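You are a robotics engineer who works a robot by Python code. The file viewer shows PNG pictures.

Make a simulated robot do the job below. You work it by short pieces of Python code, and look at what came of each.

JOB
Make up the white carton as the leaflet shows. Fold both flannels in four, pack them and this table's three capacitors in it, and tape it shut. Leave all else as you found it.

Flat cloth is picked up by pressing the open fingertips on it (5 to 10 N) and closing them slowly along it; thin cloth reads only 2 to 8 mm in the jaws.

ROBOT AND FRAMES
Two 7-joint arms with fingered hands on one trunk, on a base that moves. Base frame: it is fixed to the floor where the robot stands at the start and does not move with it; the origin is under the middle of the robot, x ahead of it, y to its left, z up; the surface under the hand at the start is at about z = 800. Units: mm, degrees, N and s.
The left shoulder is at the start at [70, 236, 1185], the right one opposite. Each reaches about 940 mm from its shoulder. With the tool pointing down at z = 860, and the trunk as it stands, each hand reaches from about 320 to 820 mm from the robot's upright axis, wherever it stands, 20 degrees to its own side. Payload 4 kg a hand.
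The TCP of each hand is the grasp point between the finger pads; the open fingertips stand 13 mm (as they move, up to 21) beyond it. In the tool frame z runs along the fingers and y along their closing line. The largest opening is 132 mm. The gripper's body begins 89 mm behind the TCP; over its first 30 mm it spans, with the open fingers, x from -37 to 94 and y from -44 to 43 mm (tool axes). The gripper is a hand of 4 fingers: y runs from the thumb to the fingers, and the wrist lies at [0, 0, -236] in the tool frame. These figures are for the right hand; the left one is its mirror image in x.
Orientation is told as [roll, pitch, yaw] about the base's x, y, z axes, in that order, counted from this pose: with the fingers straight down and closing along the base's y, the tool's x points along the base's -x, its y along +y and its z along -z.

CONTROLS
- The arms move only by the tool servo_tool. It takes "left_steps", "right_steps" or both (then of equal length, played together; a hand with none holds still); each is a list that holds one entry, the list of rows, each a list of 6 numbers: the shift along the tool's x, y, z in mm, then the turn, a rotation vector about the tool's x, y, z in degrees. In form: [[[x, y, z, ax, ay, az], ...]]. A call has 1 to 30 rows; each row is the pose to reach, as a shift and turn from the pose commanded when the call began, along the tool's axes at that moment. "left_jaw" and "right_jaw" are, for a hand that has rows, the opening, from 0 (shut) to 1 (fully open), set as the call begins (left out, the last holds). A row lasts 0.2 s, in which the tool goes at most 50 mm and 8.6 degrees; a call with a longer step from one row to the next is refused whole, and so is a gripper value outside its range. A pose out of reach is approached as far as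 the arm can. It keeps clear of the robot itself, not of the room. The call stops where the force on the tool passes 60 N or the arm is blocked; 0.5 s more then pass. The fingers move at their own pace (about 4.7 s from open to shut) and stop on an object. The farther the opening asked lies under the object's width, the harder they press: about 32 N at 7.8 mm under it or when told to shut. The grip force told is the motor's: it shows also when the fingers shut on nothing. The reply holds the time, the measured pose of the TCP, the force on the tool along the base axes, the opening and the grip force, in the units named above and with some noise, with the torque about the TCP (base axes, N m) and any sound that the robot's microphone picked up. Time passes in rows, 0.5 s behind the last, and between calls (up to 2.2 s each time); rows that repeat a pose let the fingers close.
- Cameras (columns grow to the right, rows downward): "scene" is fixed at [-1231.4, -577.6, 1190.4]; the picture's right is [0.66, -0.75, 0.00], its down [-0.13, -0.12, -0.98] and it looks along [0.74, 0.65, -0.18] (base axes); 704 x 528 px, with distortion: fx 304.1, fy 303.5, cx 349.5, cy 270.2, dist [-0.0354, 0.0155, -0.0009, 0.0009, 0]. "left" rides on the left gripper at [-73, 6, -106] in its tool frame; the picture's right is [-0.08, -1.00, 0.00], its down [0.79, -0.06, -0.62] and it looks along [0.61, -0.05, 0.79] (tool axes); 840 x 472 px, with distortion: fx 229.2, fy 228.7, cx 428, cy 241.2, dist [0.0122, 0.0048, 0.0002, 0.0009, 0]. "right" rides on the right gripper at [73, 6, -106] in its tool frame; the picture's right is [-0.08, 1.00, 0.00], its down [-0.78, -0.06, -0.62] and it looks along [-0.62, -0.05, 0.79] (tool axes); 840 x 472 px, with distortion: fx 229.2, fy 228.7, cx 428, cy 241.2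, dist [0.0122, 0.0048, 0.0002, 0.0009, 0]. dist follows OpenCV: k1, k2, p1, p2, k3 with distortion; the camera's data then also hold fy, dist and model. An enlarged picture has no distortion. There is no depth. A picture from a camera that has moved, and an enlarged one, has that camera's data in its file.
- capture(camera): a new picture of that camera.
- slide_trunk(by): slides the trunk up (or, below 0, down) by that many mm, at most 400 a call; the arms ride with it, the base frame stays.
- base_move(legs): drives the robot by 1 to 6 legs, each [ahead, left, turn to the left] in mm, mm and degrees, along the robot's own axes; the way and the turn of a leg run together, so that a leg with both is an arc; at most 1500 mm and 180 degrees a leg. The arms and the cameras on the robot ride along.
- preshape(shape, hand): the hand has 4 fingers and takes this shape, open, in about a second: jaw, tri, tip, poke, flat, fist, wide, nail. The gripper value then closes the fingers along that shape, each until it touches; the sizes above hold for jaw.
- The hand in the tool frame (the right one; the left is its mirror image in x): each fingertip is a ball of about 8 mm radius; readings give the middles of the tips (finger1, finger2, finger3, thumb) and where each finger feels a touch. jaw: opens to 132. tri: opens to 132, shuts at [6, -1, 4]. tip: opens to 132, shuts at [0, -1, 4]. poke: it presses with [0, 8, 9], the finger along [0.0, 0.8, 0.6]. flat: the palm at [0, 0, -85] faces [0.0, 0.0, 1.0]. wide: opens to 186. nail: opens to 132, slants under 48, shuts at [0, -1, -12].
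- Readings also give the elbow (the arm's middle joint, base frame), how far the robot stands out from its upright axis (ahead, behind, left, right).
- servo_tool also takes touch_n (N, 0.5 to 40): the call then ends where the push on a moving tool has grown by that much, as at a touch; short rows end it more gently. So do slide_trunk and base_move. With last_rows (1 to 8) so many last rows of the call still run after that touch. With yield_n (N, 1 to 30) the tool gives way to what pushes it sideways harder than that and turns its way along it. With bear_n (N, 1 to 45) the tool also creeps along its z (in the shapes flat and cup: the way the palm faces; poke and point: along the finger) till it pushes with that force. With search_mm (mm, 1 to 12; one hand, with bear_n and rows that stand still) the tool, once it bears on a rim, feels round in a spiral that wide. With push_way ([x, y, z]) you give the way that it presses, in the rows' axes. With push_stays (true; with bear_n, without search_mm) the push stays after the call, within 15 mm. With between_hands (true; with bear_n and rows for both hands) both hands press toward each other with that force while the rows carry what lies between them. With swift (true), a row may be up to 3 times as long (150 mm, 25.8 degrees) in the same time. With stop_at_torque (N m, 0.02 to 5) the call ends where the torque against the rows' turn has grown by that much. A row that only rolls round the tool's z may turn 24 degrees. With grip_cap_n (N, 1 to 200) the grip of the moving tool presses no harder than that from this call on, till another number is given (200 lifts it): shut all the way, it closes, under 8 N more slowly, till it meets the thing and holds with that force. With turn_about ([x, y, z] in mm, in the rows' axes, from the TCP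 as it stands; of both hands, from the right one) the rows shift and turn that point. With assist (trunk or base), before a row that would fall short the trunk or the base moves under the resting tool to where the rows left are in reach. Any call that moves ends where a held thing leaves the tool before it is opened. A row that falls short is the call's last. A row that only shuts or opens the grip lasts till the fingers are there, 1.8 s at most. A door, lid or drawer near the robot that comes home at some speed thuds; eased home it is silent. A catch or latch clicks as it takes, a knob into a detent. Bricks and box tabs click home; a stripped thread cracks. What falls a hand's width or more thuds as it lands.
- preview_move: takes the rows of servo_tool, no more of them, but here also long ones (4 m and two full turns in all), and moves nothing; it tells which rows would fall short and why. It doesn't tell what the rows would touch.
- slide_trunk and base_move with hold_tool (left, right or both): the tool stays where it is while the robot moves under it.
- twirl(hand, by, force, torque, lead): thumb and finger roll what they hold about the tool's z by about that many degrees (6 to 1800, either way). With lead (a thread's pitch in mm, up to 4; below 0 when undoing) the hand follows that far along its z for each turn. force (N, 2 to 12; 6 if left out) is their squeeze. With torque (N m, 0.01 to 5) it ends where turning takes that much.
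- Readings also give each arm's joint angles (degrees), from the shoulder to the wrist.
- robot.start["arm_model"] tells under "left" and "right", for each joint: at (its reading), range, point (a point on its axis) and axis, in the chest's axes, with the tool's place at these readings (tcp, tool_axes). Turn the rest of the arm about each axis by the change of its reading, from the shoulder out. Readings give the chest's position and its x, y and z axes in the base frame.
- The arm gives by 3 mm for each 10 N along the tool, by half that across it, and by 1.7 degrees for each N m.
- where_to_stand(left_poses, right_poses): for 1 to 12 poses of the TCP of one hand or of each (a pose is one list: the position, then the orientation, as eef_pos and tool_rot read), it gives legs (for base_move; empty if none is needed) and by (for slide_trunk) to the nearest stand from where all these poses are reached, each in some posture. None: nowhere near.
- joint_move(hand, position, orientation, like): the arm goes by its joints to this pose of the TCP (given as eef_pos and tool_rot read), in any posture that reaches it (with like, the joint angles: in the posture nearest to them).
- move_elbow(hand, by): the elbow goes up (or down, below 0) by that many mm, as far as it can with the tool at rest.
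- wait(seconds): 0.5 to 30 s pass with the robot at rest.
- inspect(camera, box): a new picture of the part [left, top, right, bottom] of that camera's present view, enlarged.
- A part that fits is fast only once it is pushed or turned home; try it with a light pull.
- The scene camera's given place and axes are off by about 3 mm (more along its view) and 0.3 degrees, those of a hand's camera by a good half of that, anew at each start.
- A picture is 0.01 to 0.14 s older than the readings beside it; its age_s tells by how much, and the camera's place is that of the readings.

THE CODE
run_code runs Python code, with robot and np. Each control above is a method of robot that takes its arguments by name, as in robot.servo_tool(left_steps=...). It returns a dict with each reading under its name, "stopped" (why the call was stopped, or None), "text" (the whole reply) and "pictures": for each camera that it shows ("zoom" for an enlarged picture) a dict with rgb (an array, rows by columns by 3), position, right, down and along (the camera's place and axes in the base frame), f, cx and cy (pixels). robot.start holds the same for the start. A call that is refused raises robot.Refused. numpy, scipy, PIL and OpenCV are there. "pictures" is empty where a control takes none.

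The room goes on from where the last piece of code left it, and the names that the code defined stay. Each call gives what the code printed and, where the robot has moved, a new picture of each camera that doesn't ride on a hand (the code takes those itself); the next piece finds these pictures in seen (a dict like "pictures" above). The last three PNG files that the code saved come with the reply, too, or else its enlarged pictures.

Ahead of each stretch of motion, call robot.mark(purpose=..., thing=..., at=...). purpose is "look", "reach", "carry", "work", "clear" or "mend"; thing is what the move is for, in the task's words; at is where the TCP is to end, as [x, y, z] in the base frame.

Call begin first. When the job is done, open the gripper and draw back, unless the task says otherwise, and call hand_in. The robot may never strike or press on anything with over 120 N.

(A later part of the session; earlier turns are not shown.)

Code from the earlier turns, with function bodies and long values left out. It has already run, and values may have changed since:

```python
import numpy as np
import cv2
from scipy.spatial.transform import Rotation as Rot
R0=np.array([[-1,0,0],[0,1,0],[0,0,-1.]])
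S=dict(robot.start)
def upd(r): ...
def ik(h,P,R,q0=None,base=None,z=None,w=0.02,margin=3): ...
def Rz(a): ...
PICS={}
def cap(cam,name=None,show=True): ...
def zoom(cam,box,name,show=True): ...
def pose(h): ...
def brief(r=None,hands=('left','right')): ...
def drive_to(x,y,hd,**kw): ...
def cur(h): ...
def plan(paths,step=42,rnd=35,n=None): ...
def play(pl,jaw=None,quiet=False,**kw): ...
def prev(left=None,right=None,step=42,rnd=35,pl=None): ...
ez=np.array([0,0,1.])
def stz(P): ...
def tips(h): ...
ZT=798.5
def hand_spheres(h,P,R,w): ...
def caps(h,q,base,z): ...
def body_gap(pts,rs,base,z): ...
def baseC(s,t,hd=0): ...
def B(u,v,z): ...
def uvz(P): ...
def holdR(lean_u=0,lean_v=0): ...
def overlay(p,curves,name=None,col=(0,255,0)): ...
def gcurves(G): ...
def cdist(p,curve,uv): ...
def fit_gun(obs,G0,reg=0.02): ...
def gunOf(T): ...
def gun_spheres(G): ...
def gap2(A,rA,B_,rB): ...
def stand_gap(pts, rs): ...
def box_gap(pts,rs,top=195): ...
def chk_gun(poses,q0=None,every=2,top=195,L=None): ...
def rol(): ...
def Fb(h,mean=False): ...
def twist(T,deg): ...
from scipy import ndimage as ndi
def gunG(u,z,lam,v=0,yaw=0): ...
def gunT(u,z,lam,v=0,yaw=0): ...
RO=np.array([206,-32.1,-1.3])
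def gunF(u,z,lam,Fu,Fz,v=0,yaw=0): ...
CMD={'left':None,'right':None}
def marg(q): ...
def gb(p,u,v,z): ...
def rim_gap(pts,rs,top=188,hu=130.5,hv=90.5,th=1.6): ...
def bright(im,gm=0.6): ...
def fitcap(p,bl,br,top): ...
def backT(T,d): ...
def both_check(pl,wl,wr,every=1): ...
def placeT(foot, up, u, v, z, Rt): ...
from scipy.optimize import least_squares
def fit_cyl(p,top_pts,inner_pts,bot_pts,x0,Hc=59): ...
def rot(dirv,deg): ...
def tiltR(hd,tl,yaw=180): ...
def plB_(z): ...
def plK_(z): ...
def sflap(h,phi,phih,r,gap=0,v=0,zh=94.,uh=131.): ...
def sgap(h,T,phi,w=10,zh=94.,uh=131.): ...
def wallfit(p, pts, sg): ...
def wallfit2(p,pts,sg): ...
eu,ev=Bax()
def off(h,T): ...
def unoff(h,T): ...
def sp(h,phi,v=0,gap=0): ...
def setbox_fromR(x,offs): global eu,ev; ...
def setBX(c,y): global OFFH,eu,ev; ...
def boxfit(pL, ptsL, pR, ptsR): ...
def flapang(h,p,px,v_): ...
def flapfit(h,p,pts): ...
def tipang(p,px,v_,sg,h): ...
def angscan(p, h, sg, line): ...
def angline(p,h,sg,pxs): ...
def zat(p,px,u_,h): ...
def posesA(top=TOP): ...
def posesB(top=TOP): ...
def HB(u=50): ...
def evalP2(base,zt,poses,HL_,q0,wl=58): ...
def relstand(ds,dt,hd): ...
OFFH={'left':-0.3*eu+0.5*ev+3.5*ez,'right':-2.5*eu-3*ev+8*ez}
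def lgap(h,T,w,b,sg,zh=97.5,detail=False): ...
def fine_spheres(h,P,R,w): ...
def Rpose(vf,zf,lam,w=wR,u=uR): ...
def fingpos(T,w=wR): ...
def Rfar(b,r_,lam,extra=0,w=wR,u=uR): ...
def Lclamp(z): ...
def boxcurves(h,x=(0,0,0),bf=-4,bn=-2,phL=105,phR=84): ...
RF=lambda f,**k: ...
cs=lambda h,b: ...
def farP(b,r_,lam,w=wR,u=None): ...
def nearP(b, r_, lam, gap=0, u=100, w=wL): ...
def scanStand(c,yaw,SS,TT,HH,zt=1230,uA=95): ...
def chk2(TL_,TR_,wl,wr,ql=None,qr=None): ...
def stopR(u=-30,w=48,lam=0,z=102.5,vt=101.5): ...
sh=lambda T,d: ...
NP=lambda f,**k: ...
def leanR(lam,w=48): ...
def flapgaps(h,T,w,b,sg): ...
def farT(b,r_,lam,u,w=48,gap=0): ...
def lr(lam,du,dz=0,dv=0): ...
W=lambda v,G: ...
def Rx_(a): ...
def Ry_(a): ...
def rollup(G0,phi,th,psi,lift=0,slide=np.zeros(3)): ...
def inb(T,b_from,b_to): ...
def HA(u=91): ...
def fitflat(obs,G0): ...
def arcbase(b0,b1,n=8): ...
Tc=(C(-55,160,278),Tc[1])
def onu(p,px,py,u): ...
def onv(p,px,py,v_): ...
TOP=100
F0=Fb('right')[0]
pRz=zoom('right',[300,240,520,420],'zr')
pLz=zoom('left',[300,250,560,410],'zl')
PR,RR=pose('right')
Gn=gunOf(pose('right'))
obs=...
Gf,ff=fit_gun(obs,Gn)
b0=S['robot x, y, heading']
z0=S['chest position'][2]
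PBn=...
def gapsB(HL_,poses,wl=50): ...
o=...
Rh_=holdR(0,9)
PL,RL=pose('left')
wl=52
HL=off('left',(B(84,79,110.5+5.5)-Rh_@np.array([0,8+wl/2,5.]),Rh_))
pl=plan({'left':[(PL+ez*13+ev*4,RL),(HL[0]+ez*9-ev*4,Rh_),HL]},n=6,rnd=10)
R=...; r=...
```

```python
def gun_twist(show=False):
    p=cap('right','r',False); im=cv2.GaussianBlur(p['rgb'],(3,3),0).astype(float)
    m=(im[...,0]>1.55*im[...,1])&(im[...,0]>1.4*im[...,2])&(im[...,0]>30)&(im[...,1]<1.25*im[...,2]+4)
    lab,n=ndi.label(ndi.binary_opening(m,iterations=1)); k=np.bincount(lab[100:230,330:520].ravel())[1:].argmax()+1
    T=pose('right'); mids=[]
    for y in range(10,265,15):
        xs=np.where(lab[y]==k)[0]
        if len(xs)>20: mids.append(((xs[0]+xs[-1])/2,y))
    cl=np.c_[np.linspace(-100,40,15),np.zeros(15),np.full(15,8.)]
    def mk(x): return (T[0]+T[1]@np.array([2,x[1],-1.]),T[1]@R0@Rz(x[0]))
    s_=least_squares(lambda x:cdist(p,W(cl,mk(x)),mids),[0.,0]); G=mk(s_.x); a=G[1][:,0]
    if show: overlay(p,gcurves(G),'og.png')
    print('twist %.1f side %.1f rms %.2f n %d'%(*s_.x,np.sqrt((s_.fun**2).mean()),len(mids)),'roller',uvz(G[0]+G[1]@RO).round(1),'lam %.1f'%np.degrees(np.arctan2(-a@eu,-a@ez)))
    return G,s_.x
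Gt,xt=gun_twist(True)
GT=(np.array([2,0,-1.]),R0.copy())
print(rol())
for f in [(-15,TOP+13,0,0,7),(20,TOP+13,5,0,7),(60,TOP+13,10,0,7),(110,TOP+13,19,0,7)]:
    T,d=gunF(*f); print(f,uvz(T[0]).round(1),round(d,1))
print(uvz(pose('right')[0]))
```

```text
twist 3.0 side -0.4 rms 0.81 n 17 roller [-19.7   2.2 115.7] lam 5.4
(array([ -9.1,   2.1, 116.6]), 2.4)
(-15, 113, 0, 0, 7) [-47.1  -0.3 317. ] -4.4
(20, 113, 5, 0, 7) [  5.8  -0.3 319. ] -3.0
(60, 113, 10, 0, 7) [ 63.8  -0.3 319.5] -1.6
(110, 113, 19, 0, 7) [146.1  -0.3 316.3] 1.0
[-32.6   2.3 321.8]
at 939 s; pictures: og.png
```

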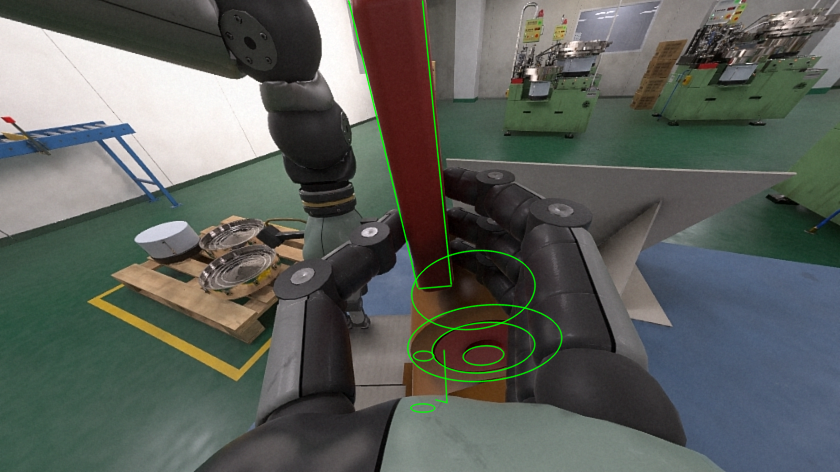

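```python
GT=(np.array([2,-0.4,-1.]),R0@Rz(3.0)); CMD['right']=None
r0,l0=rol(); print(r0,l0)
us_=[-18,-15,-8,2,15,28,41,54,67,80,92,103,111,117,119]
poses=[gunT(u_,r0[2],l0+(20-l0)*(u_-r0[0])/(119-r0[0]),v=min(4,r0[1]+0.5*i)) for i,u_ in enumerate(us_)]
pl={'right':poses}; chk_gun(poses,every=4,top=101); prev(pl=pl)
P,R=pose('right')
robot.mark(purpose='work',thing='tape on the carton',at=poses[-1][0].round().tolist())
r=play(pl,bear_n=7,push_way=(R.T@(-ez)).round(4).tolist()); print(Fb('right')[0]-F0,Fb('left'),rol(),r.get('heard'))
Gt,xt=gun_twist()
pL=zoom('left',[60,40,460,265],'zl'); pS2=zoom('scene',[435,215,525,283],'zs2')
```

```text
[-19.6   2.2 115.7] 5.4
0 [ 648.  -28. 1120.] [ 35  12 -40 105 -23 -23 129] 0 roller [-18.   2. 116.] stand 205 box 6 cap 299 left 74 body 170 low 107
4 [ 638.   16. 1121.] [ 33  10 -44 109 -18 -28 123] 0 roller [ 15.   4. 116.] stand 214 box 7 cap 333 left 48 body 150 low 106
8 [ 619.   86. 1120.] [ 30   6 -52 114  -9 -35 111] 0 roller [ 67.   4. 116.] stand 231 box 7 cap 389 left 29 body 118 low 92
12 [ 602.  144. 1118.] [ 27   3 -61 116   3 -39  97] 0 roller [111.   4. 116.] stand 251 box 7 cap 437 left 29 body 92 low 82
14 [ 600.  155. 1117.] [ 27   2 -62 116   5 -40  95] 0 roller [119.   4. 116.] stand 255 box 7 cap 446 left 29 body 88 low 81
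every row is in reach
right fingertips at the last pose, as now bent (base frame): [[607.0, 149.0, 1143.0], [609.0, 142.0, 1121.0], [611.0, 134.0, 1099.0], [598.0, 172.0, 1111.0]]
t 942.4 stopped=None base=[66.7, 241.1, -39.4] chestz=1239.2
 R P[599.9, 154.2, 1112.4] rpy[90.8, 72.1, -73.6] F[-0.5, -2.1, 5.9] M[-0.5, 0.16, 0.13] w17.6 g31.7 q[25, 1, -61, 116, 4, -39, 92]
  >> left_touch: [[-23.9, 35.2, 14.2], [-1.0, 35.0, 14.1], [20.3, 35.0, 14.7], -] | right_touch: [[22.4, 6.3, 5.1], [-0.8, 10.1, 3.6], [-23.9, 13.2, 5.8], [1.1, -13.0, 2.9]] | right joints allow a turn about the tool's z of: [40.0, -350.0] | heard: rip, rip | stops so far: 1, the hardest at 85 N
[-1.2 -0.3  8.5] (array([ 1.9, -0.9, 17.7]), array([ 0.7,  0.2, -0.1])) (array([115.4,   5.2, 111.8]), 20.9) rip, rip
twist 8.1 side -0.7 rms 0.72 n 16 roller [ 97.6   5.3 116.4] lam 26.0
at 942 s; pictures: scene, zl.png, zs2.png
```

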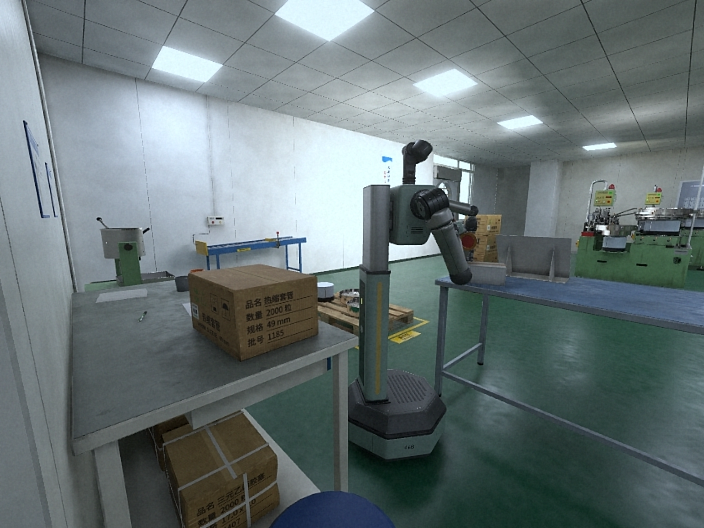

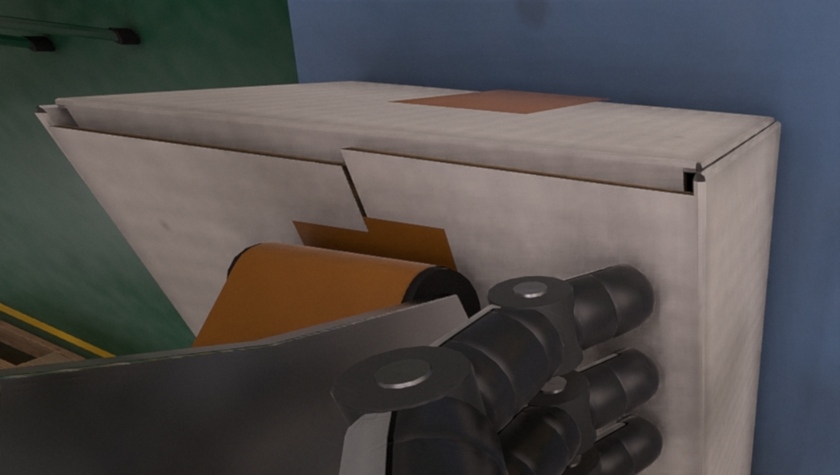

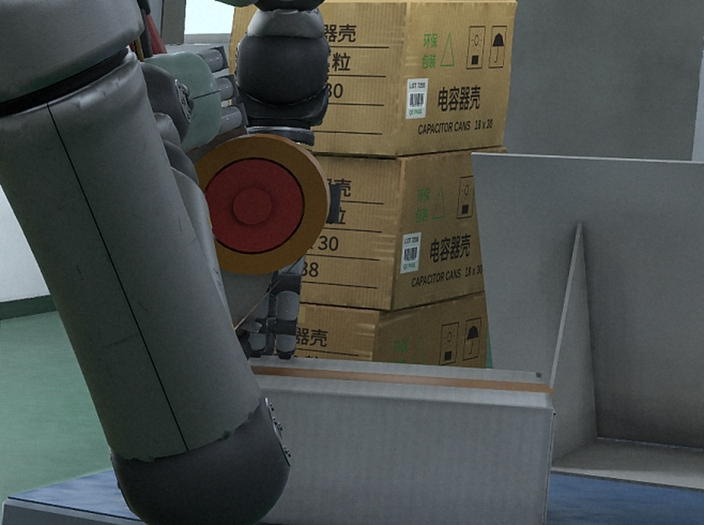

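```python
print('roller far disc',onv(pL,442,298,31),'tape front',gb(pL,368,218,104),gb(pL,444,229,104),'flap end',gb(pL,343,150,104),'wall top',gb(pL,698,166,99))
def gT(u,z,lam,dl,v=4):
    G=gunG(u,z,lam,v); R=G[1]@(R0@Rz(dl)).T; return G[0]-R@np.array([2,-0.5,-1.]),R
PR,RR=pose('right'); print(uvz(PR),uvz(gT(97.6,116.4,26,8.1,5.3)[0]))
CMD['right']=twist((PR-ez*0.7,RR),0.9)
c0=CMD['right']
way1=[(c0[0]+eu*24,c0[1]),gT(130,117.5,27,5.5),gT(141,116,34,3),gT(152,107,45,0),gT(153,95,54,-1.5),gT(144.5,92,55,-5),gT(144.5,91,55,-21.5)]
pl=plan({'right':way1},n=19,rnd=4)
for T in pl['right']: print(uvz(T[0]).round(),round(np.degrees(np.arctan2(T[1][:,0]@eu,T[1][:,0]@ez))),end=' ; ')
print(); GT=(np.array([2,-0.5,-1.]),R0.copy())
chk_gun(pl['right']+[gT(144.5,59,55,-21.5),gT(148,63,30,-14)],every=3,top=101); prev(pl={'right':pl['right']+[gT(144.5,75,55,-21.5),gT(144.5,59,55,-21.5),gT(146,61,42,-18),gT(148,63,30,-14)]})
```

```text
roller far disc [ 99.7  31.  117.7] tape front [112.3   3.1 104. ] [112.3  25.5 104. ] flap end [128.5   3.7 104. ] wall top [133.6  93.2  99. ]
[157.9   3.9 313.9] [158.    5.  313.9]
[165.   4. 313.] 17 ; [181.   4. 313.] 17 ; [192.   4. 314.] 21 ; [205.   4. 311.] 25 ; [218.   4. 306.] 28 ; [231.   4. 301.] 32 ; [243.   4. 294.] 36 ; [255.   4. 286.] 39 ; [267.   4. 279.] 43 ; [277.   4. 269.] 47 ; [286.   4. 258.] 50 ; [295.   4. 246.] 54 ; [296.   4. 239.] 58 ; [293.   4. 236.] 61 ; [293.   4. 236.] 65 ; [293.   4. 236.] 69 ; [293.   4. 236.] 72 ; [293.   4. 236.] 75 ; [293.   4. 235.] 77 ; 
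0 [ 598.  161. 1112.] [ 25   1 -62 116   5 -39  92] 0 roller [137.   5. 109.] stand 258 box 0 cap 454 left 34 body 78 low 74
3 [ 587.  199. 1109.] [ 24  -2 -69 116  15 -40  78] 0 roller [150.   4. 111.] stand 275 box 7 cap 481 left 42 body 67 low 73
6 [ 577.  236. 1092.] [ 25  -3 -77 114  25 -39  63] 0 roller [151.   4. 109.] stand 289 box 7 cap 504 left 44 body 58 low 73
9 [ 568.  269. 1068.] [ 25  -5 -84 110  33 -36  50] 0 roller [151.   4. 105.] stand 296 box 7 cap 507 left 47 body 47 low 73
12 [ 563.  287. 1037.] [ 25  -5 -90 106  38 -32  40] 0 roller [141.   4. 102.] stand 290 box -2 cap 499 left 43 body 40 low 73
15 [ 564.  284. 1034.] [ 28  -5 -92 106  39 -32  32] 0 roller [114.   4. 131.] stand 275 box 21 cap 479 left 31 body 45 low 80
18 [ 564.  284. 1034.] [ 30  -5 -94 106  41 -33  26] 0 roller [102.   4. 156.] stand 268 box 45 cap 473 left 31 body 45 low 86
20 [ 583.  215. 1055.] [ 27   2 -79 111  24 -33  61] 0 roller [103.   4.  87.] stand 262 box -20 cap 458 left 34 body 76 low 77
every row is in reach
right fingertips at the last pose, as now bent (base frame): [[586.0, 223.0, 1076.0], [590.0, 205.0, 1062.0], [596.0, 188.0, 1048.0], [583.0, 228.0, 1038.0]]
at 942 s; pictures: scene
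```

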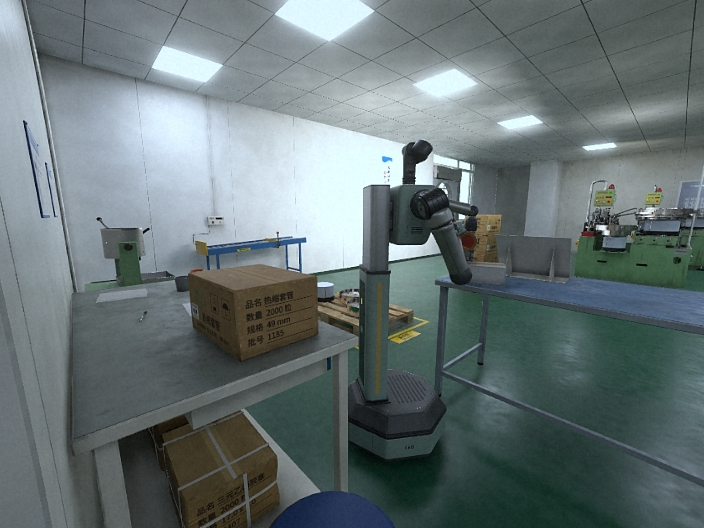

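```python
first=[(c0[0]+eu*d_,c0[1]) for d_ in (6,15,24)]
CMD['right']=first[-1]
rest=plan({'right':way1[1:]},n=14,rnd=4)['right']
CMD['right']=c0
pl={'right':first+rest}
robot.mark(purpose='work',thing='tape on the carton',at=rest[-1][0].round().tolist())
r=play(pl); print(Fb('right')[0]-F0,Fb('left'),r.get('heard'))
Gt,xt=gun_twist()
pL=zoom('left',[60,0,460,225],'zl'); pS2=zoom('scene',[425,225,515,293],'zs2')
```

```text
t 946.1 stopped=None base=[66.7, 241.1, -39.4] chestz=1239.6
 R P[564.5, 284.0, 1030.0] rpy[89.9, 14.1, -74.8] F[-0.7, -1.1, -2.4] M[0.29, 0.38, 0.12] w18.0 g32.1 q[29, -5, -94, 106, 41, -33, 25]
  >> left_touch: [[-24.3, 34.8, 14.5], [-1.1, 34.2, 14.1], [21.7, 33.8, 14.6], -] | right_touch: [[23.4, 9.7, 5.9], [-0.3, 9.3, 3.5], [-22.8, 6.7, 3.7], [-0.4, -13.0, 3.4]] | right joints allow a turn about the tool's z of: [30.0, -240.0] | heard: rip | stops so far: 1, the hardest at 85 N
[-0.2 -0.3  0.2] (array([ 2.2, -1.4, 17.7]), array([ 0.7,  0.2, -0.1])) rip
twist -3.1 side -0.6 rms 0.68 n 17 roller [107.2   3.8 139.9] lam 72.8
at 946 s; pictures: scene, zl.png, zs2.png
```

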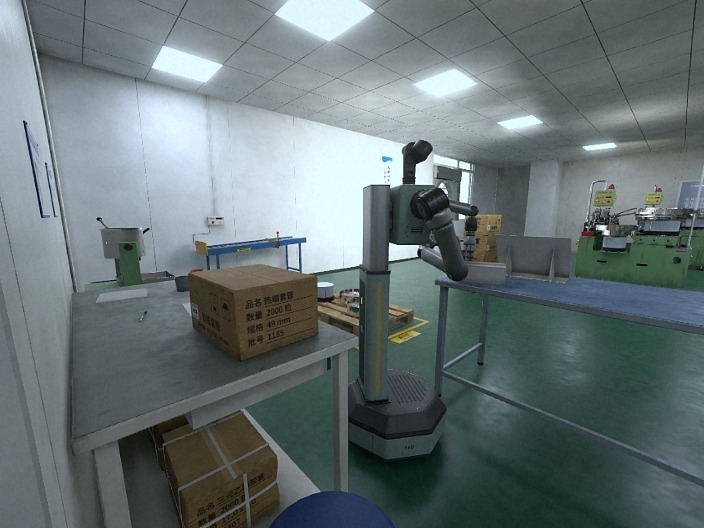

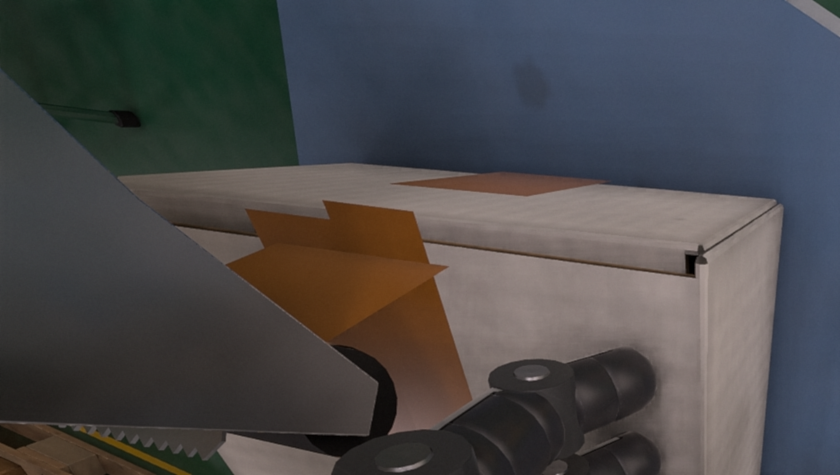

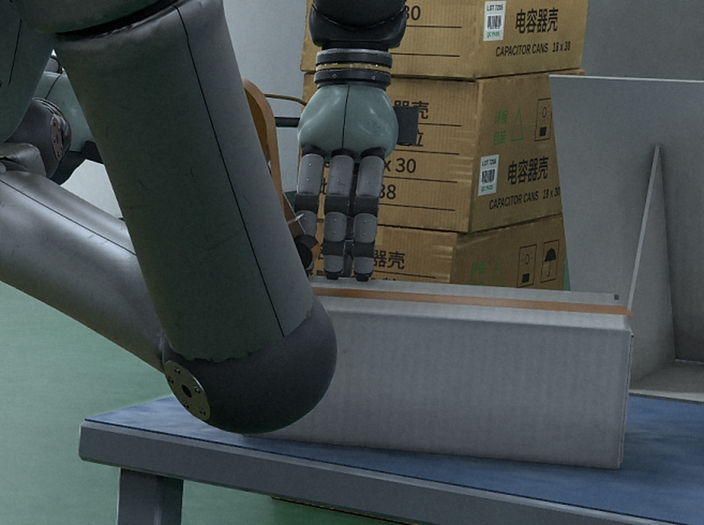

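```python
CMD['right']=None
Tw=gT(144,88.5,55,-3)
tl=lambda T,d: twist(T,d)   # + moves the roller toward +u
way=[gT(130,127,66,-3),gT(151,113,58,-3),gT(157,97,54,-3),twist(Tw,4.5)]
pa=plan({'right':way},n=6,rnd=6)['right']
load=[twist(Tw,-d_) for d_ in (0,4,9,14,17.5,18.5)]
GT=(np.array([2,-0.5,-1.]),R0@Rz(-3))
for T in pa+load[:1]: G=gunOf(T); print(uvz(G[0]+G[1]@RO).round(),end=' ')
print(np.degrees(np.arctan2(load[-1][1][:,0]@eu,load[-1][1][:,0]@ez)))
prev(pl={'right':pa+load})
robot.mark(purpose='mend',thing='tape on the carton',at=Tw[0].round().tolist())
r=play({'right':pa+load}); print(Fb('right')[0]-F0,Fb('left'),r.get('heard'))
Gt,xt=gun_twist()
pL=zoom('left',[60,0,460,225],'zl'); pS2=zoom('scene',[425,225,515,293],'zs2')
```

```text
[114.   4. 136.] [129.   4. 127.] [141.   4. 119.] [152.   4. 109.] [156.   4.  89.] [156.   4.  77.] [144.   4.  88.] 76.50000000000001
every row is in reach
right fingertips at the last pose, as now bent (base frame): [[564.0, 303.0, 1051.0], [569.0, 281.0, 1045.0], [574.0, 260.0, 1039.0], [566.0, 288.0, 1013.0]]
t 948.7 stopped=None base=[66.6, 241.2, -39.4] chestz=1239.5
 R P[562.1, 287.2, 1031.9] rpy[89.9, 15.0, -74.4] F[-3.2, 5.5, -3.0] M[1.37, 0.78, 0.15] w18.0 g32.0 q[31, -5, -95, 106, 42, -34, 27]
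  >> left_touch: [[-24.7, 33.9, 13.3], [-1.5, 33.4, 14.1], [20.0, 34.2, 14.1], -] | right_touch: [[25.5, 17.5, 7.0], [2.1, 9.9, 4.1], [-21.5, 2.7, 2.4], [-1.8, -14.8, 2.9]] | right joints allow a turn about the tool's z of: [40.0, -240.0] | heard: rip | stops so far: 1, the hardest at 85 N
[ 6.9 -0.9 -0.4] (array([-0.7, -1.4, 16.5]), array([0.7, 0.2, 0.1])) rip
twist -19.3 side 0.5 rms 2.42 n 16 roller [145.8   3.4  91.8] lam 55.7
at 949 s; pictures: scene, zl.png, zs2.png
```

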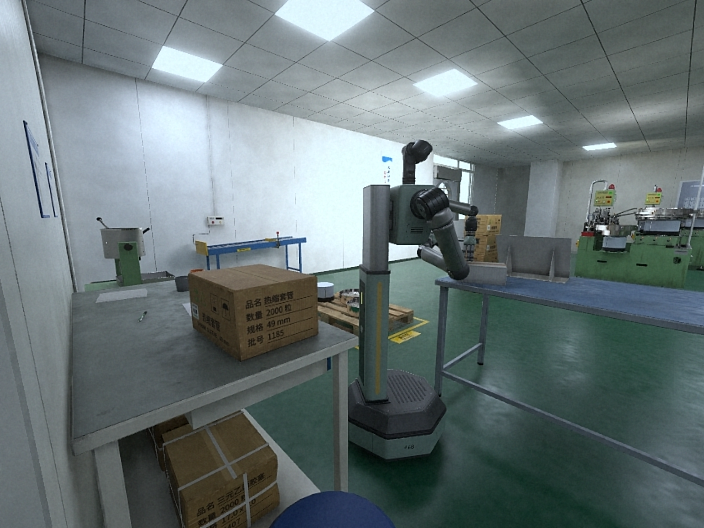

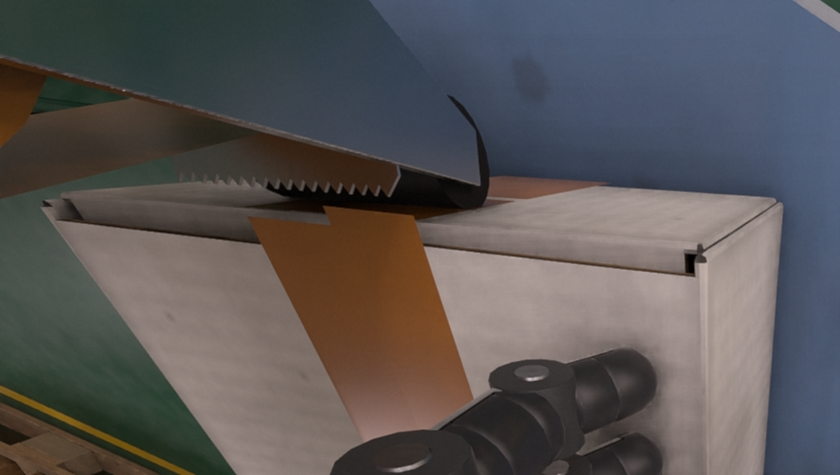

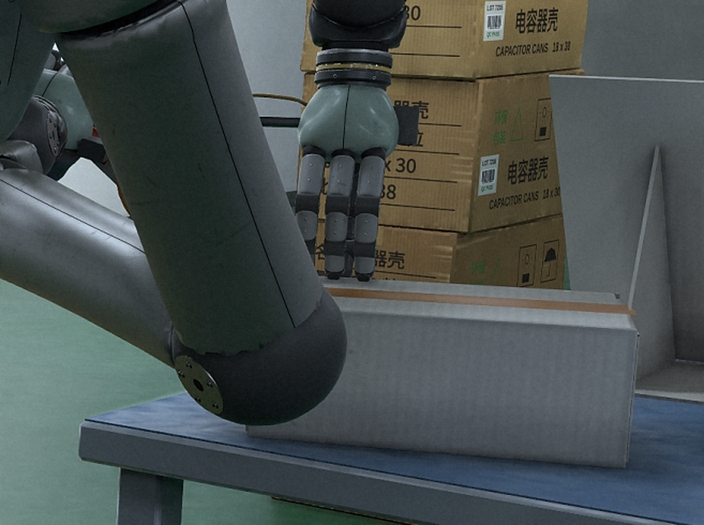

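```python
print('roller disc',onv(pL,462,150,31))
c0=cur('right')
pl={'right':[twist((c0[0]-ez*d_,c0[1]),t_) for d_,t_ in ((3,0.6),(10,1.2),(18,1.2),(26,1.2),(31,1.2),(33,1.2))]}
robot.mark(purpose='work',thing='tape on the carton',at=pl['right'][-1][0].round().tolist())
r=play(pl); print(Fb('right')[0]-F0,Fb('left'),r.get('heard'))
Gt,xt=gun_twist()
pL=zoom('left',[160,20,460,190],'zl'); pS2=zoom('scene',[425,225,515,293],'zs2')
```

```text
roller disc [145.6  31.   88.9]
t 950.4 stopped=None base=[66.7, 241.1, -39.4] chestz=1239.1
 R P[562.4, 287.5, 999.8] rpy[90.0, 15.6, -74.3] F[-2.7, 5.8, -1.5] M[1.18, 0.68, 0.13] w18.0 g31.6 q[30, -4, -97, 102, 42, -29, 30]
  >> left_touch: [[-24.6, 33.7, 15.0], [-2.4, 34.1, 14.8], -, -] | right_touch: [[24.8, 18.8, 5.5], [2.3, 10.2, 5.3], [-20.6, 1.9, 2.8], [-2.1, -14.7, 3.6]] | right joints allow a turn about the tool's z of: [90.0, -200.0] | heard: rip | stops so far: 1, the hardest at 85 N
[ 7.  -0.4  1.1] (array([-0.8, -0.2, 17.7]), array([0.7, 0.3, 0.1])) rip
twist -19.1 side 0.4 rms 2.18 n 16 roller [147.2   4.2  58.5] lam 55.3
at 950 s; pictures: scene, zl.png, zs2.png
```

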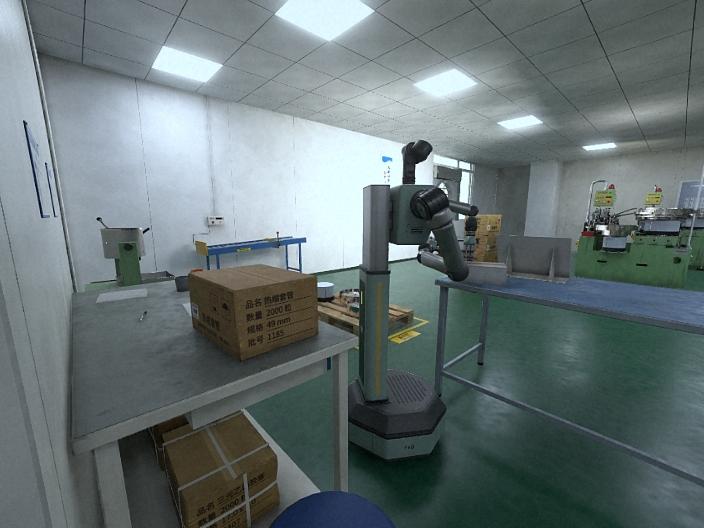

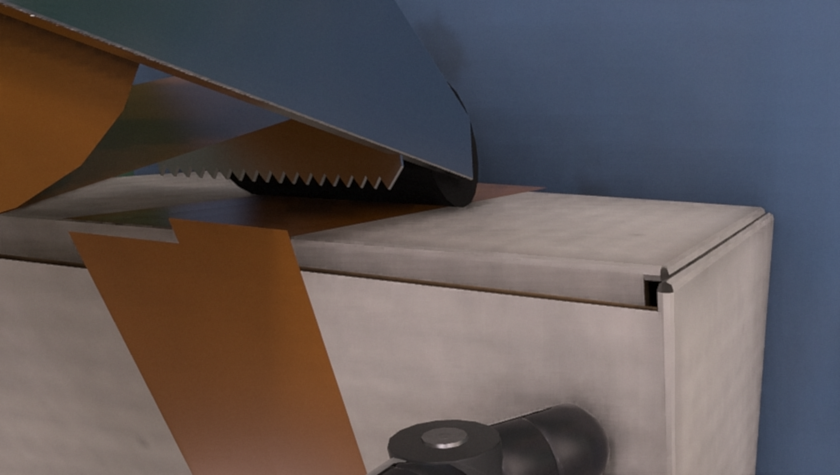

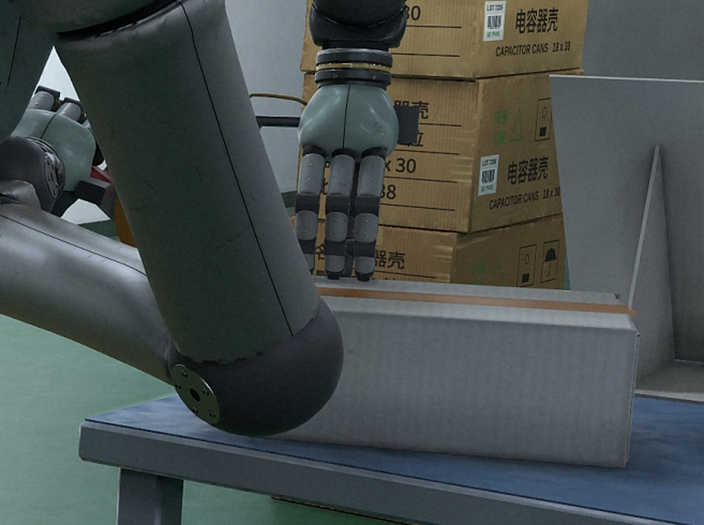

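```python
way=[gT(145.5,64,46,-19),gT(146,67,38,-17.5),gT(149,68,30,-16)]
pl=plan({'right':way},n=9,rnd=5); prev(pl=pl); GT=(np.array([2,-0.5,-1.]),R0@Rz(-16)); chk_gun(pl['right'],every=4,top=101)
robot.mark(purpose='work',thing='tape on the carton (cut it)',at=way[-1][0].round().tolist())
r=play(pl); print(Fb('right')[0]-F0,Fb('left'),r.get('heard'))
Gt,xt=gun_twist()
pL=zoom('left',[160,20,460,190],'zl'); pS2=zoom('scene',[425,225,515,293],'zs2')
```

```text
every row is in reach
right fingertips at the last pose, as now bent (base frame): [[589.0, 219.0, 1093.0], [590.0, 207.0, 1072.0], [591.0, 195.0, 1051.0], [582.0, 230.0, 1047.0]]
0 [ 565.  281. 1002.] [ 30  -3 -96 103  41 -29  31] 0 roller [134.   4.  67.] stand 278 box -15 cap 490 left 51 body 48 low 59
4 [ 574.  246. 1041.] [ 30   0 -88 109  33 -33  46] 0 roller [140.   4.  70.] stand 280 box -12 cap 492 left 43 body 73 low 62
8 [ 583.  216. 1060.] [ 30   2 -81 112  26 -35  61] 0 roller [149.   4.  68.] stand 275 box -7 cap 480 left 37 body 83 low 61
t 952.7 stopped=None base=[66.6, 241.1, -39.4] chestz=1238.9
 R P[581.6, 218.3, 1061.5] rpy[89.7, 43.9, -74.7] F[-1.5, 1.7, -2.7] M[0.67, 0.46, 0.09] w17.6 g32.2 q[30, 2, -81, 112, 27, -36, 60]
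  >> left_touch: [[-25.3, 33.5, 14.3], [-2.2, 34.2, 14.0], [20.7, 33.7, 13.0], -] | right_touch: [[24.5, 15.7, 6.4], [1.6, 9.7, 5.5], [-21.1, 2.7, 5.3], [-1.2, -14.0, 3.8]] | right joints allow a turn about the tool's z of: [80.0, -270.0] | heard: snap, rip, snap, rip, snap | stops so far: 1, the hardest at 85 N
[ 2.7 -0.3 -0.1] (array([ 0.2, -1.2, 17. ]), array([0.7, 0.2, 0.1])) snap, rip, snap, rip, snap
twist -15.6 side -0.1 rms 2.62 n 17 roller [149.1   3.   70.5] lam 30.5
at 953 s; pictures: scene, zl.png, zs2.png
```

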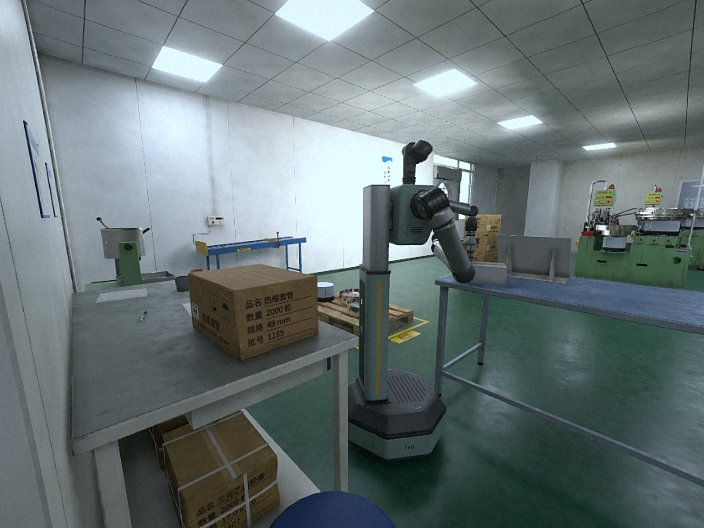

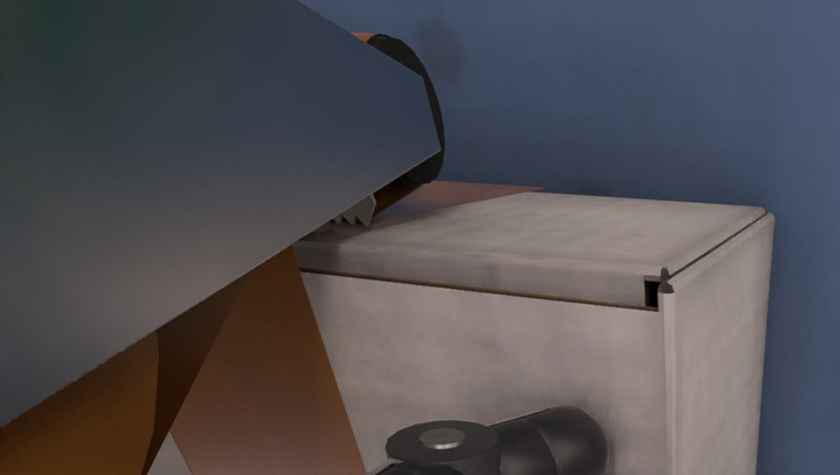

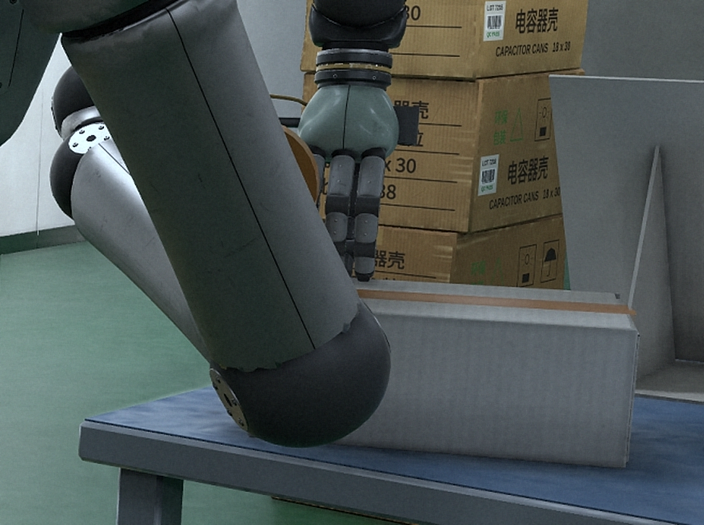

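```python
CMD['right']=None; CMD['left']=None
bT=S['robot x, y, heading']; b0=bT; z0=S['chest position'][2]
bP=baseC(20,-442,10)
Tcar=inb(Tc,bP,bT)
wayR=[gT(166,74,31,-6),gT(168,128,27,-4),gT(70,138,12,-3,v=-5),gT(-90,132,6,-3,v=-70),Tcar]
PL,RL=pose('left')
TLup=(PL+ez*135+eu*55-ev*5,holdR(0,0))
plR=plan({'right':wayR},rnd=35)['right']; n=len(plR); print(n)
plL=plan({'left':[(PL+ez*40,RL),TLup]},n=8,rnd=20)['left']; plL=[(PL,RL)]*1+plL; plL=plL+[plL[-1]]*(n-len(plL))
GT=(np.array([2,-0.5,-1.]),R0@Rz(-4))
q=np.array(S['right_joint angles'],float); ql=np.array(S['left_joint angles'],float)
for i,(TL_,TR_) in enumerate(zip(plL,plR)):
    ql,e1,er1=ik('left',*TL_,q0=ql); q,e2,er2=ik('right',*TR_,q0=q)
    lb,lr_=caps('left',ql,b0,z0); h2,r2=hand_spheres('left',*TL_,56); a,ra=caps('right',q,b0,z0); hs,hr_=hand_spheres('right',*TR_,20); G=gunOf(TR_); gs,gr=gun_spheres(G)
    A_=np.vstack([a[3:],hs,gs]); rA=np.r_[ra[3:],hr_,gr]
    if i%2==0 or i<5: print(i,uvz(G[0]+G[1]@RO).round(),q.round().astype(int),round(e2+3*er2),round(e1+3*er1),'box',round(box_gap(A_,rA,103)),'left',round(gap2(A_,rA,np.vstack([lb,h2]),np.r_[lr_,r2])),'body',round(body_gap(A_[4:],rA[4:],b0,z0)+15),'low',round((A_[:,2]-rA).min()-ZT))
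prev(pl={'left':plL,'right':plR})
qR_end=q; qL_end=ql
for bb in arcbase(bT,bP,6):
    TR_=inb(Tcar,bT,bb); TL_=inb(TLup,bT,bb)
    a,ra=caps('right',q,bb,z0); hs,hr_=hand_spheres('right',*TR_,20); gs,gr=gun_spheres(gunOf(TR_)); lb,lr_=caps('left',ql,bb,z0); h2,r2=hand_spheres('left',*TL_,56)
    A_=np.vstack([a[3:],hs,gs,lb,h2]); rA=np.r_[ra[3:],hr_,gr,lr_,r2]
    print(stz(np.r_[bb[:2],ZT]).round()[:2],stz(TL_[0]).round(),'stand',round(stand_gap(A_,rA)),'box',round(box_gap(A_,rA,103)),'low',round((A_[:,2]-rA).min()-ZT))
```

```text
19
0 [124.   3.  86.] [ 29   1 -81 112  26 -35  61] 0 0 box -20 left 38 body 77 low 79
1 [149.   4.  84.] [ 27  -1 -80 112  27 -36  64] 0 0 box -5 left 41 body 70 low 77
2 [164.   4. 111.] [ 28  -2 -77 115  24 -41  69] 0 0 box 16 left 44 body 70 low 81
3 [149.   2. 129.] [ 29  -1 -70 117  16 -43  79] 0 0 box 21 left 34 body 81 low 85
4 [124.  -0. 131.] [ 30   2 -63 118   6 -42  90] 0 0 box 20 left 31 body 95 low 88
6 [ 73.  -7. 136.] [ 32   8 -51 117 -11 -37 111] 0 0 box 26 left 40 body 130 low 100
8 [  9. -31. 135.] [ 34  16 -43 116 -21 -29 123] 0 0 box 24 left 111 body 168 low 115
10 [-58. -58. 133.] [ 35  23 -36 112 -28 -19 131] 0 0 box 22 left 185 body 206 low 125
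12 [-109. -115.  120.] [ 31  31 -30 114 -29 -13 133] 0 0 box 10 left 258 body 227 low 112
14 [-146. -187.  101.] [ 21  41 -23 119 -26  -8 133] 0 0 box 64 left 326 body 240 low 93
16 [-183. -260.   82.] [  9  50 -14 122 -21  -1 132] 0 0 box 145 left 398 body 261 low 74
18 [-204. -300.   72.] [  0  55  -8 122 -17   4 131] 0 0 box 190 left 437 body 273 low 64
every row is in reach
left fingertips at the last pose, as now bent (base frame): [[665.0, 175.0, 1031.0], [671.0, 153.0, 1031.0], [677.0, 131.0, 1031.0], [739.0, 172.0, 1035.0]]
right fingertips at the last pose, as now bent (base frame): [[408.0, -279.0, 1108.0], [407.0, -280.0, 1084.0], [407.0, -281.0, 1060.0], [403.0, -247.0, 1074.0]]
[ 442. -551.] [445.  94. 247.] stand 221 box 131 low 64
[ 353. -555.] [451.  82. 247.] stand 231 box 131 low 64
[ 264. -545.] [455.  71. 247.] stand 239 box 131 low 64
[ 178. -523.] [457.  58. 247.] stand 248 box 131 low 64
[  96. -488.] [457.  46. 247.] stand 175 box 131 low 64
[  20. -442.] [455.  34. 247.] stand 103 box 131 low 64
at 953 s; pictures: scene
```

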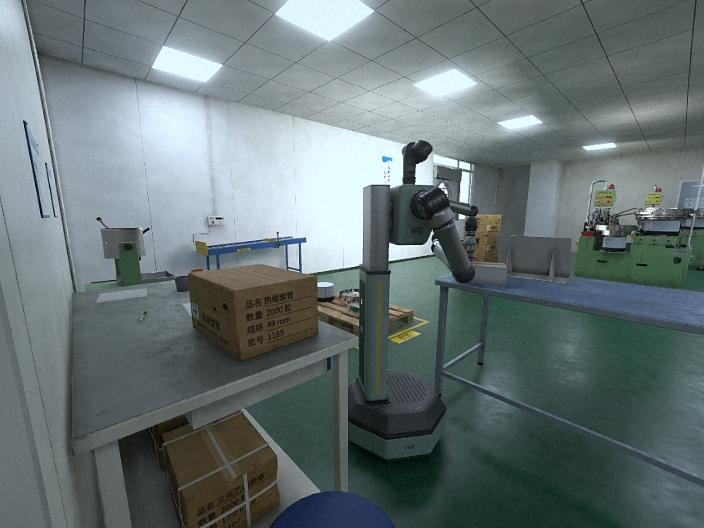

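```python
PR,RR=pose('right')
b1=twist((PR+eu*3,RR),4); b2=twist((PR+eu*10+ez*1,RR),8.5); b3=twist((PR+eu*19+ez*10,RR),11)
CMD['right']=b3
wayR=[gT(170,132,27,-4),gT(70,142,12,-3,v=-5),gT(-100,142,6,-3,v=-80),Tcar]
rest=plan({'right':wayR},rnd=25)['right']; CMD['right']=None
plR=[b1,b2,b3]+rest[1:]; n=len(plR)
plL=plan({'left':[(PL+ez*40,RL),TLup]},n=7,rnd=20)['left']; plL=[(PL,RL)]*2+plL; plL=plL+[plL[-1]]*(n-len(plL))
q=np.array(S['right_joint angles'],float); ql=np.array(S['left_joint angles'],float); o=[]
for i,(TL_,TR_) in enumerate(zip(plL,plR)):
    ql,e1,er1=ik('left',*TL_,q0=ql); q,e2,er2=ik('right',*TR_,q0=q)
    lb,lr_=caps('left',ql,b0,z0); h2,r2=hand_spheres('left',*TL_,56); a,ra=caps('right',q,b0,z0); hs,hr_=hand_spheres('right',*TR_,20); G=gunOf(TR_); gs,gr=gun_spheres(G)
    A_=np.vstack([a[3:],hs,gs]); rA=np.r_[ra[3:],hr_,gr]
    o.append((uvz(G[0]+G[1]@RO).round().astype(int).tolist(),round(box_gap(A_,rA,103)),round(gap2(A_,rA,np.vstack([lb,h2]),np.r_[lr_,r2]))))
print(o)
rp=prev(pl={'left':plL,'right':plR})
if 'every row is in reach' in rp['text'] and min(k[1] for k in o[3:])>=12:
    robot.mark(purpose='carry',thing='tape gun (back to its place); left hand lets go of the carton',at=Tcar[0].round().tolist())
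    r=play({'left':plL,'right':plR},jaw={'left':60/132}); print(r.get('heard'))
    pL=cap('left','l'); pR=cap('right','r'); pS2=zoom('scene',[435,235,525,303],'zs2')
```

```text
[([127, 3, 82], -20, 37), ([149, 3, 76], -5, 41), ([166, 3, 81], 12, 44), ([168, 4, 120], 25, 46), ([149, 2, 133], 24, 32), ([123, 0, 135], 24, 29), ([98, -3, 138], 27, 28), ([72, -7, 141], 30, 44), ([40, -20, 142], 31, 78), ([7, -34, 142], 31, 114), ([-26, -49, 142], 31, 151), ([-59, -64, 142], 31, 188), ([-92, -81, 141], 29, 227), ([-113, -115, 131], 20, 263), ([-131, -151, 119], 33, 295), ([-149, -187, 107], 66, 329), ([-167, -223, 96], 105, 364), ([-184, -260, 84], 145, 399), ([-198, -287, 76], 176, 426), ([-204, -300, 72], 190, 437)]
every row is in reach
left fingertips at the last pose, as now bent (base frame): [[665.0, 175.0, 1031.0], [671.0, 153.0, 1031.0], [677.0, 131.0, 1031.0], [739.0, 172.0, 1035.0]]
right fingertips at the last pose, as now bent (base frame): [[408.0, -279.0, 1108.0], [407.0, -280.0, 1084.0], [407.0, -281.0, 1060.0], [403.0, -247.0, 1074.0]]
t 957.2 stopped=None base=[66.7, 241.1, -39.4] chestz=1239.2
 L P[704.5, 162.1, 1036.9] rpy[-1.3, -0.3, 105.3] F[0.1, -0.2, -0.6] M[0.03, 0.02, 0.02] w60.4 g0.2 q[130, 46, -130, 98, -78, 24, 9]
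 R P[401.5, -267.2, 1079.4] rpy[90.7, 73.7, -84.8] F[-0.4, -1.4, -2.3] M[0.12, 0.35, 0.21] w18.0 g31.7 q[-1, 53, -5, 124, -20, 3, 130]
  >> right_touch: [[23.9, 12.8, 3.8], [0.5, 10.0, 4.0], [-21.8, 6.5, 5.0], [-0.5, -13.5, 2.8]] | left joints allow a turn about the tool's z of: [180.0, -160.0] | right joints allow a turn about the tool's z of: [50.0, -310.0] | stops so far: 1, the hardest at 85 N
None
at 957 s; pictures: scene, l.png, r.png, zs2.png
```

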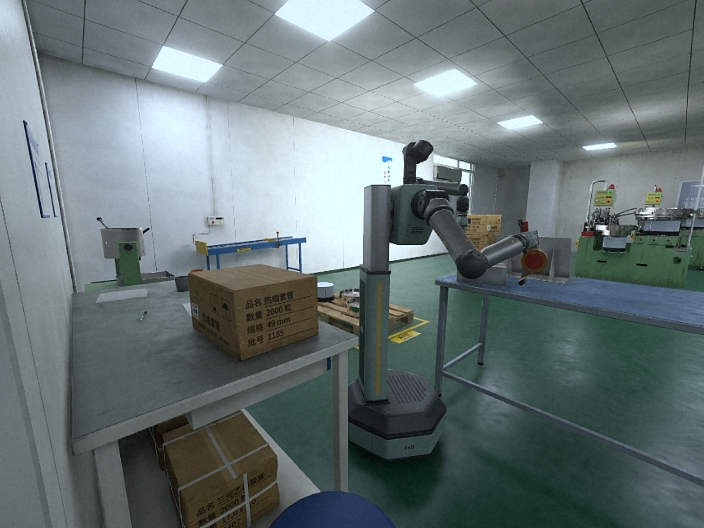

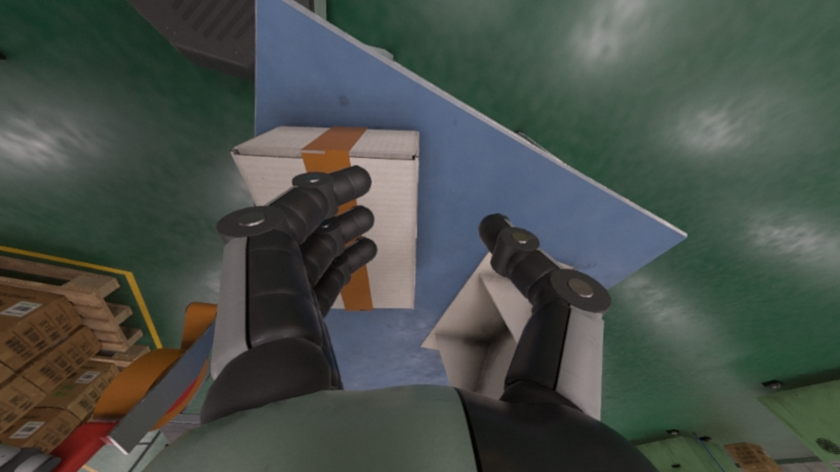

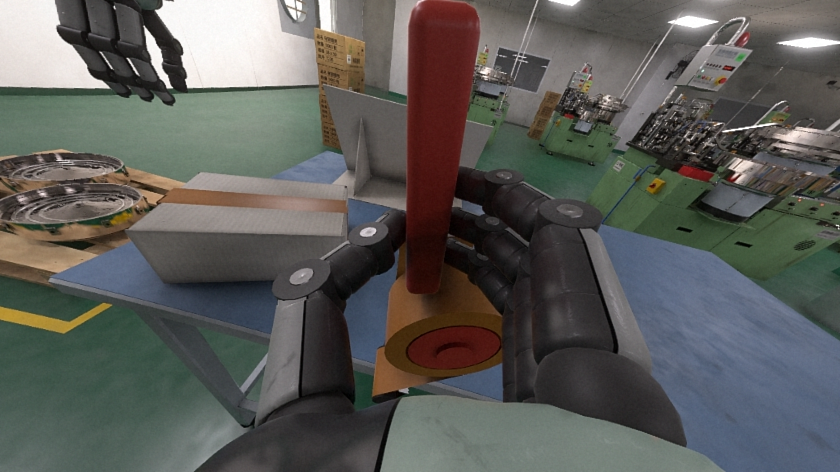

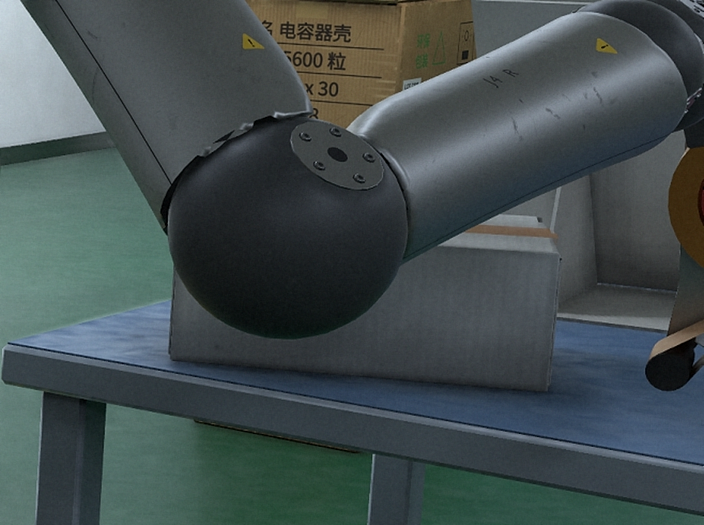

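```python
pLz=zoom('left',[220,100,440,225],'zl'); pRz=zoom('right',[110,150,370,296],'zr')
Gt,xt=gun_twist(); pR=PICS['r']
pz=zoom('right',[330,180,600,420],'zr2',False); overlay(pz,gcurves(Gt),'o1.png')
```

```text
twist -8.9 side -0.6 rms 1.02 n 16 roller [-189.8 -297.1   74.2] lam 7.3
at 957 s; pictures: zl.png, zr.png, o1.png
```

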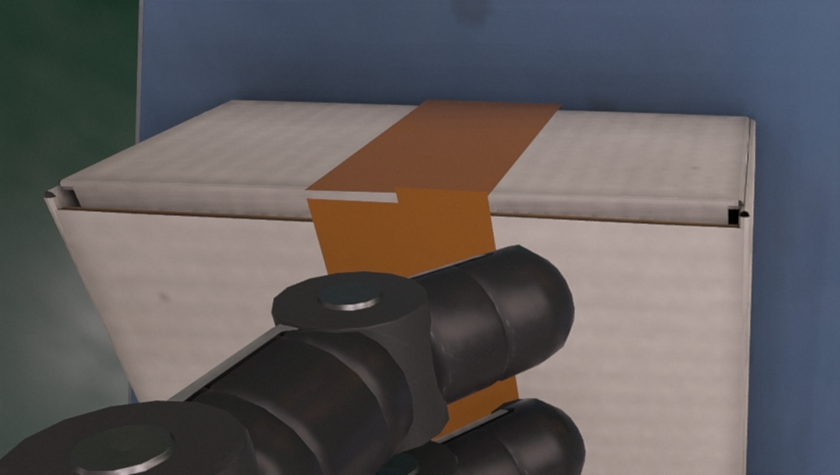

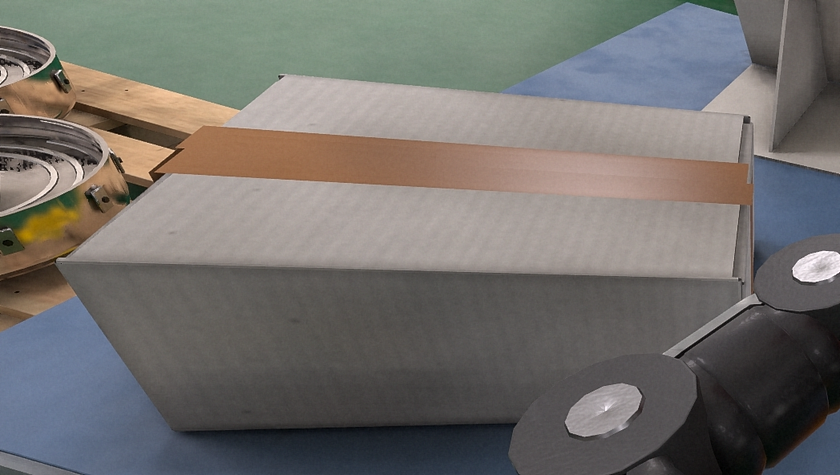

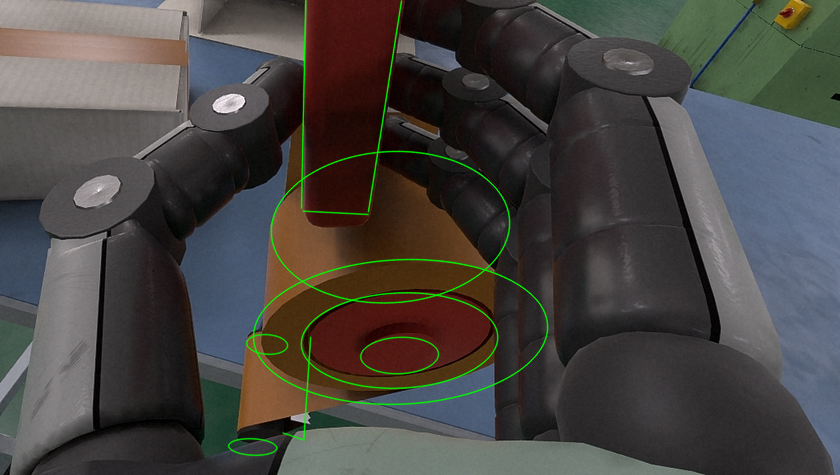

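```python
robot.mark(purpose='carry',thing='tape gun (back to its place)',at=Tc[0].round().tolist())
r=drive_to(*bP); CMD['right']=None; CMD['left']=None; brief(r)
print(stz(np.r_[S['robot x, y, heading'][:2],ZT]),stz(pose('right')[0]))
pR=cap('right','r'); pz=zoom('right',[330,180,600,420],'zr2'); pRz=zoom('right',[160,190,360,360],'zr')
```

```text
t 960.3 stopped=None base=[116.5, -192.5, 2.6] chestz=1239.0
 L P[647.3, 177.4, 1036.7] rpy[-1.3, -0.3, 147.4] F[0.4, -0.1, -0.3] M[0.03, 0.05, 0.02] w60.4 g0.1 q[130, 46, -130, 98, -78, 24, 9]
 R P[710.0, -343.9, 1078.5] rpy[91.1, 73.7, -42.3] F[0.6, -1.2, -2.8] M[-0.11, 0.29, 0.16] w18.0 g31.9 q[-1, 53, -5, 124, -20, 3, 130]
  >> right_touch: [[23.6, 13.4, 3.4], [0.7, 9.2, 4.1], [-22.3, 6.3, 5.0], [-1.4, -13.3, 3.9]] | stops so far: 1, the hardest at 85 N
[  18.3 -446.9    0. ] [-57. 161. 280.]
at 960 s; pictures: scene, r.png, zr2.png, zr.png
```

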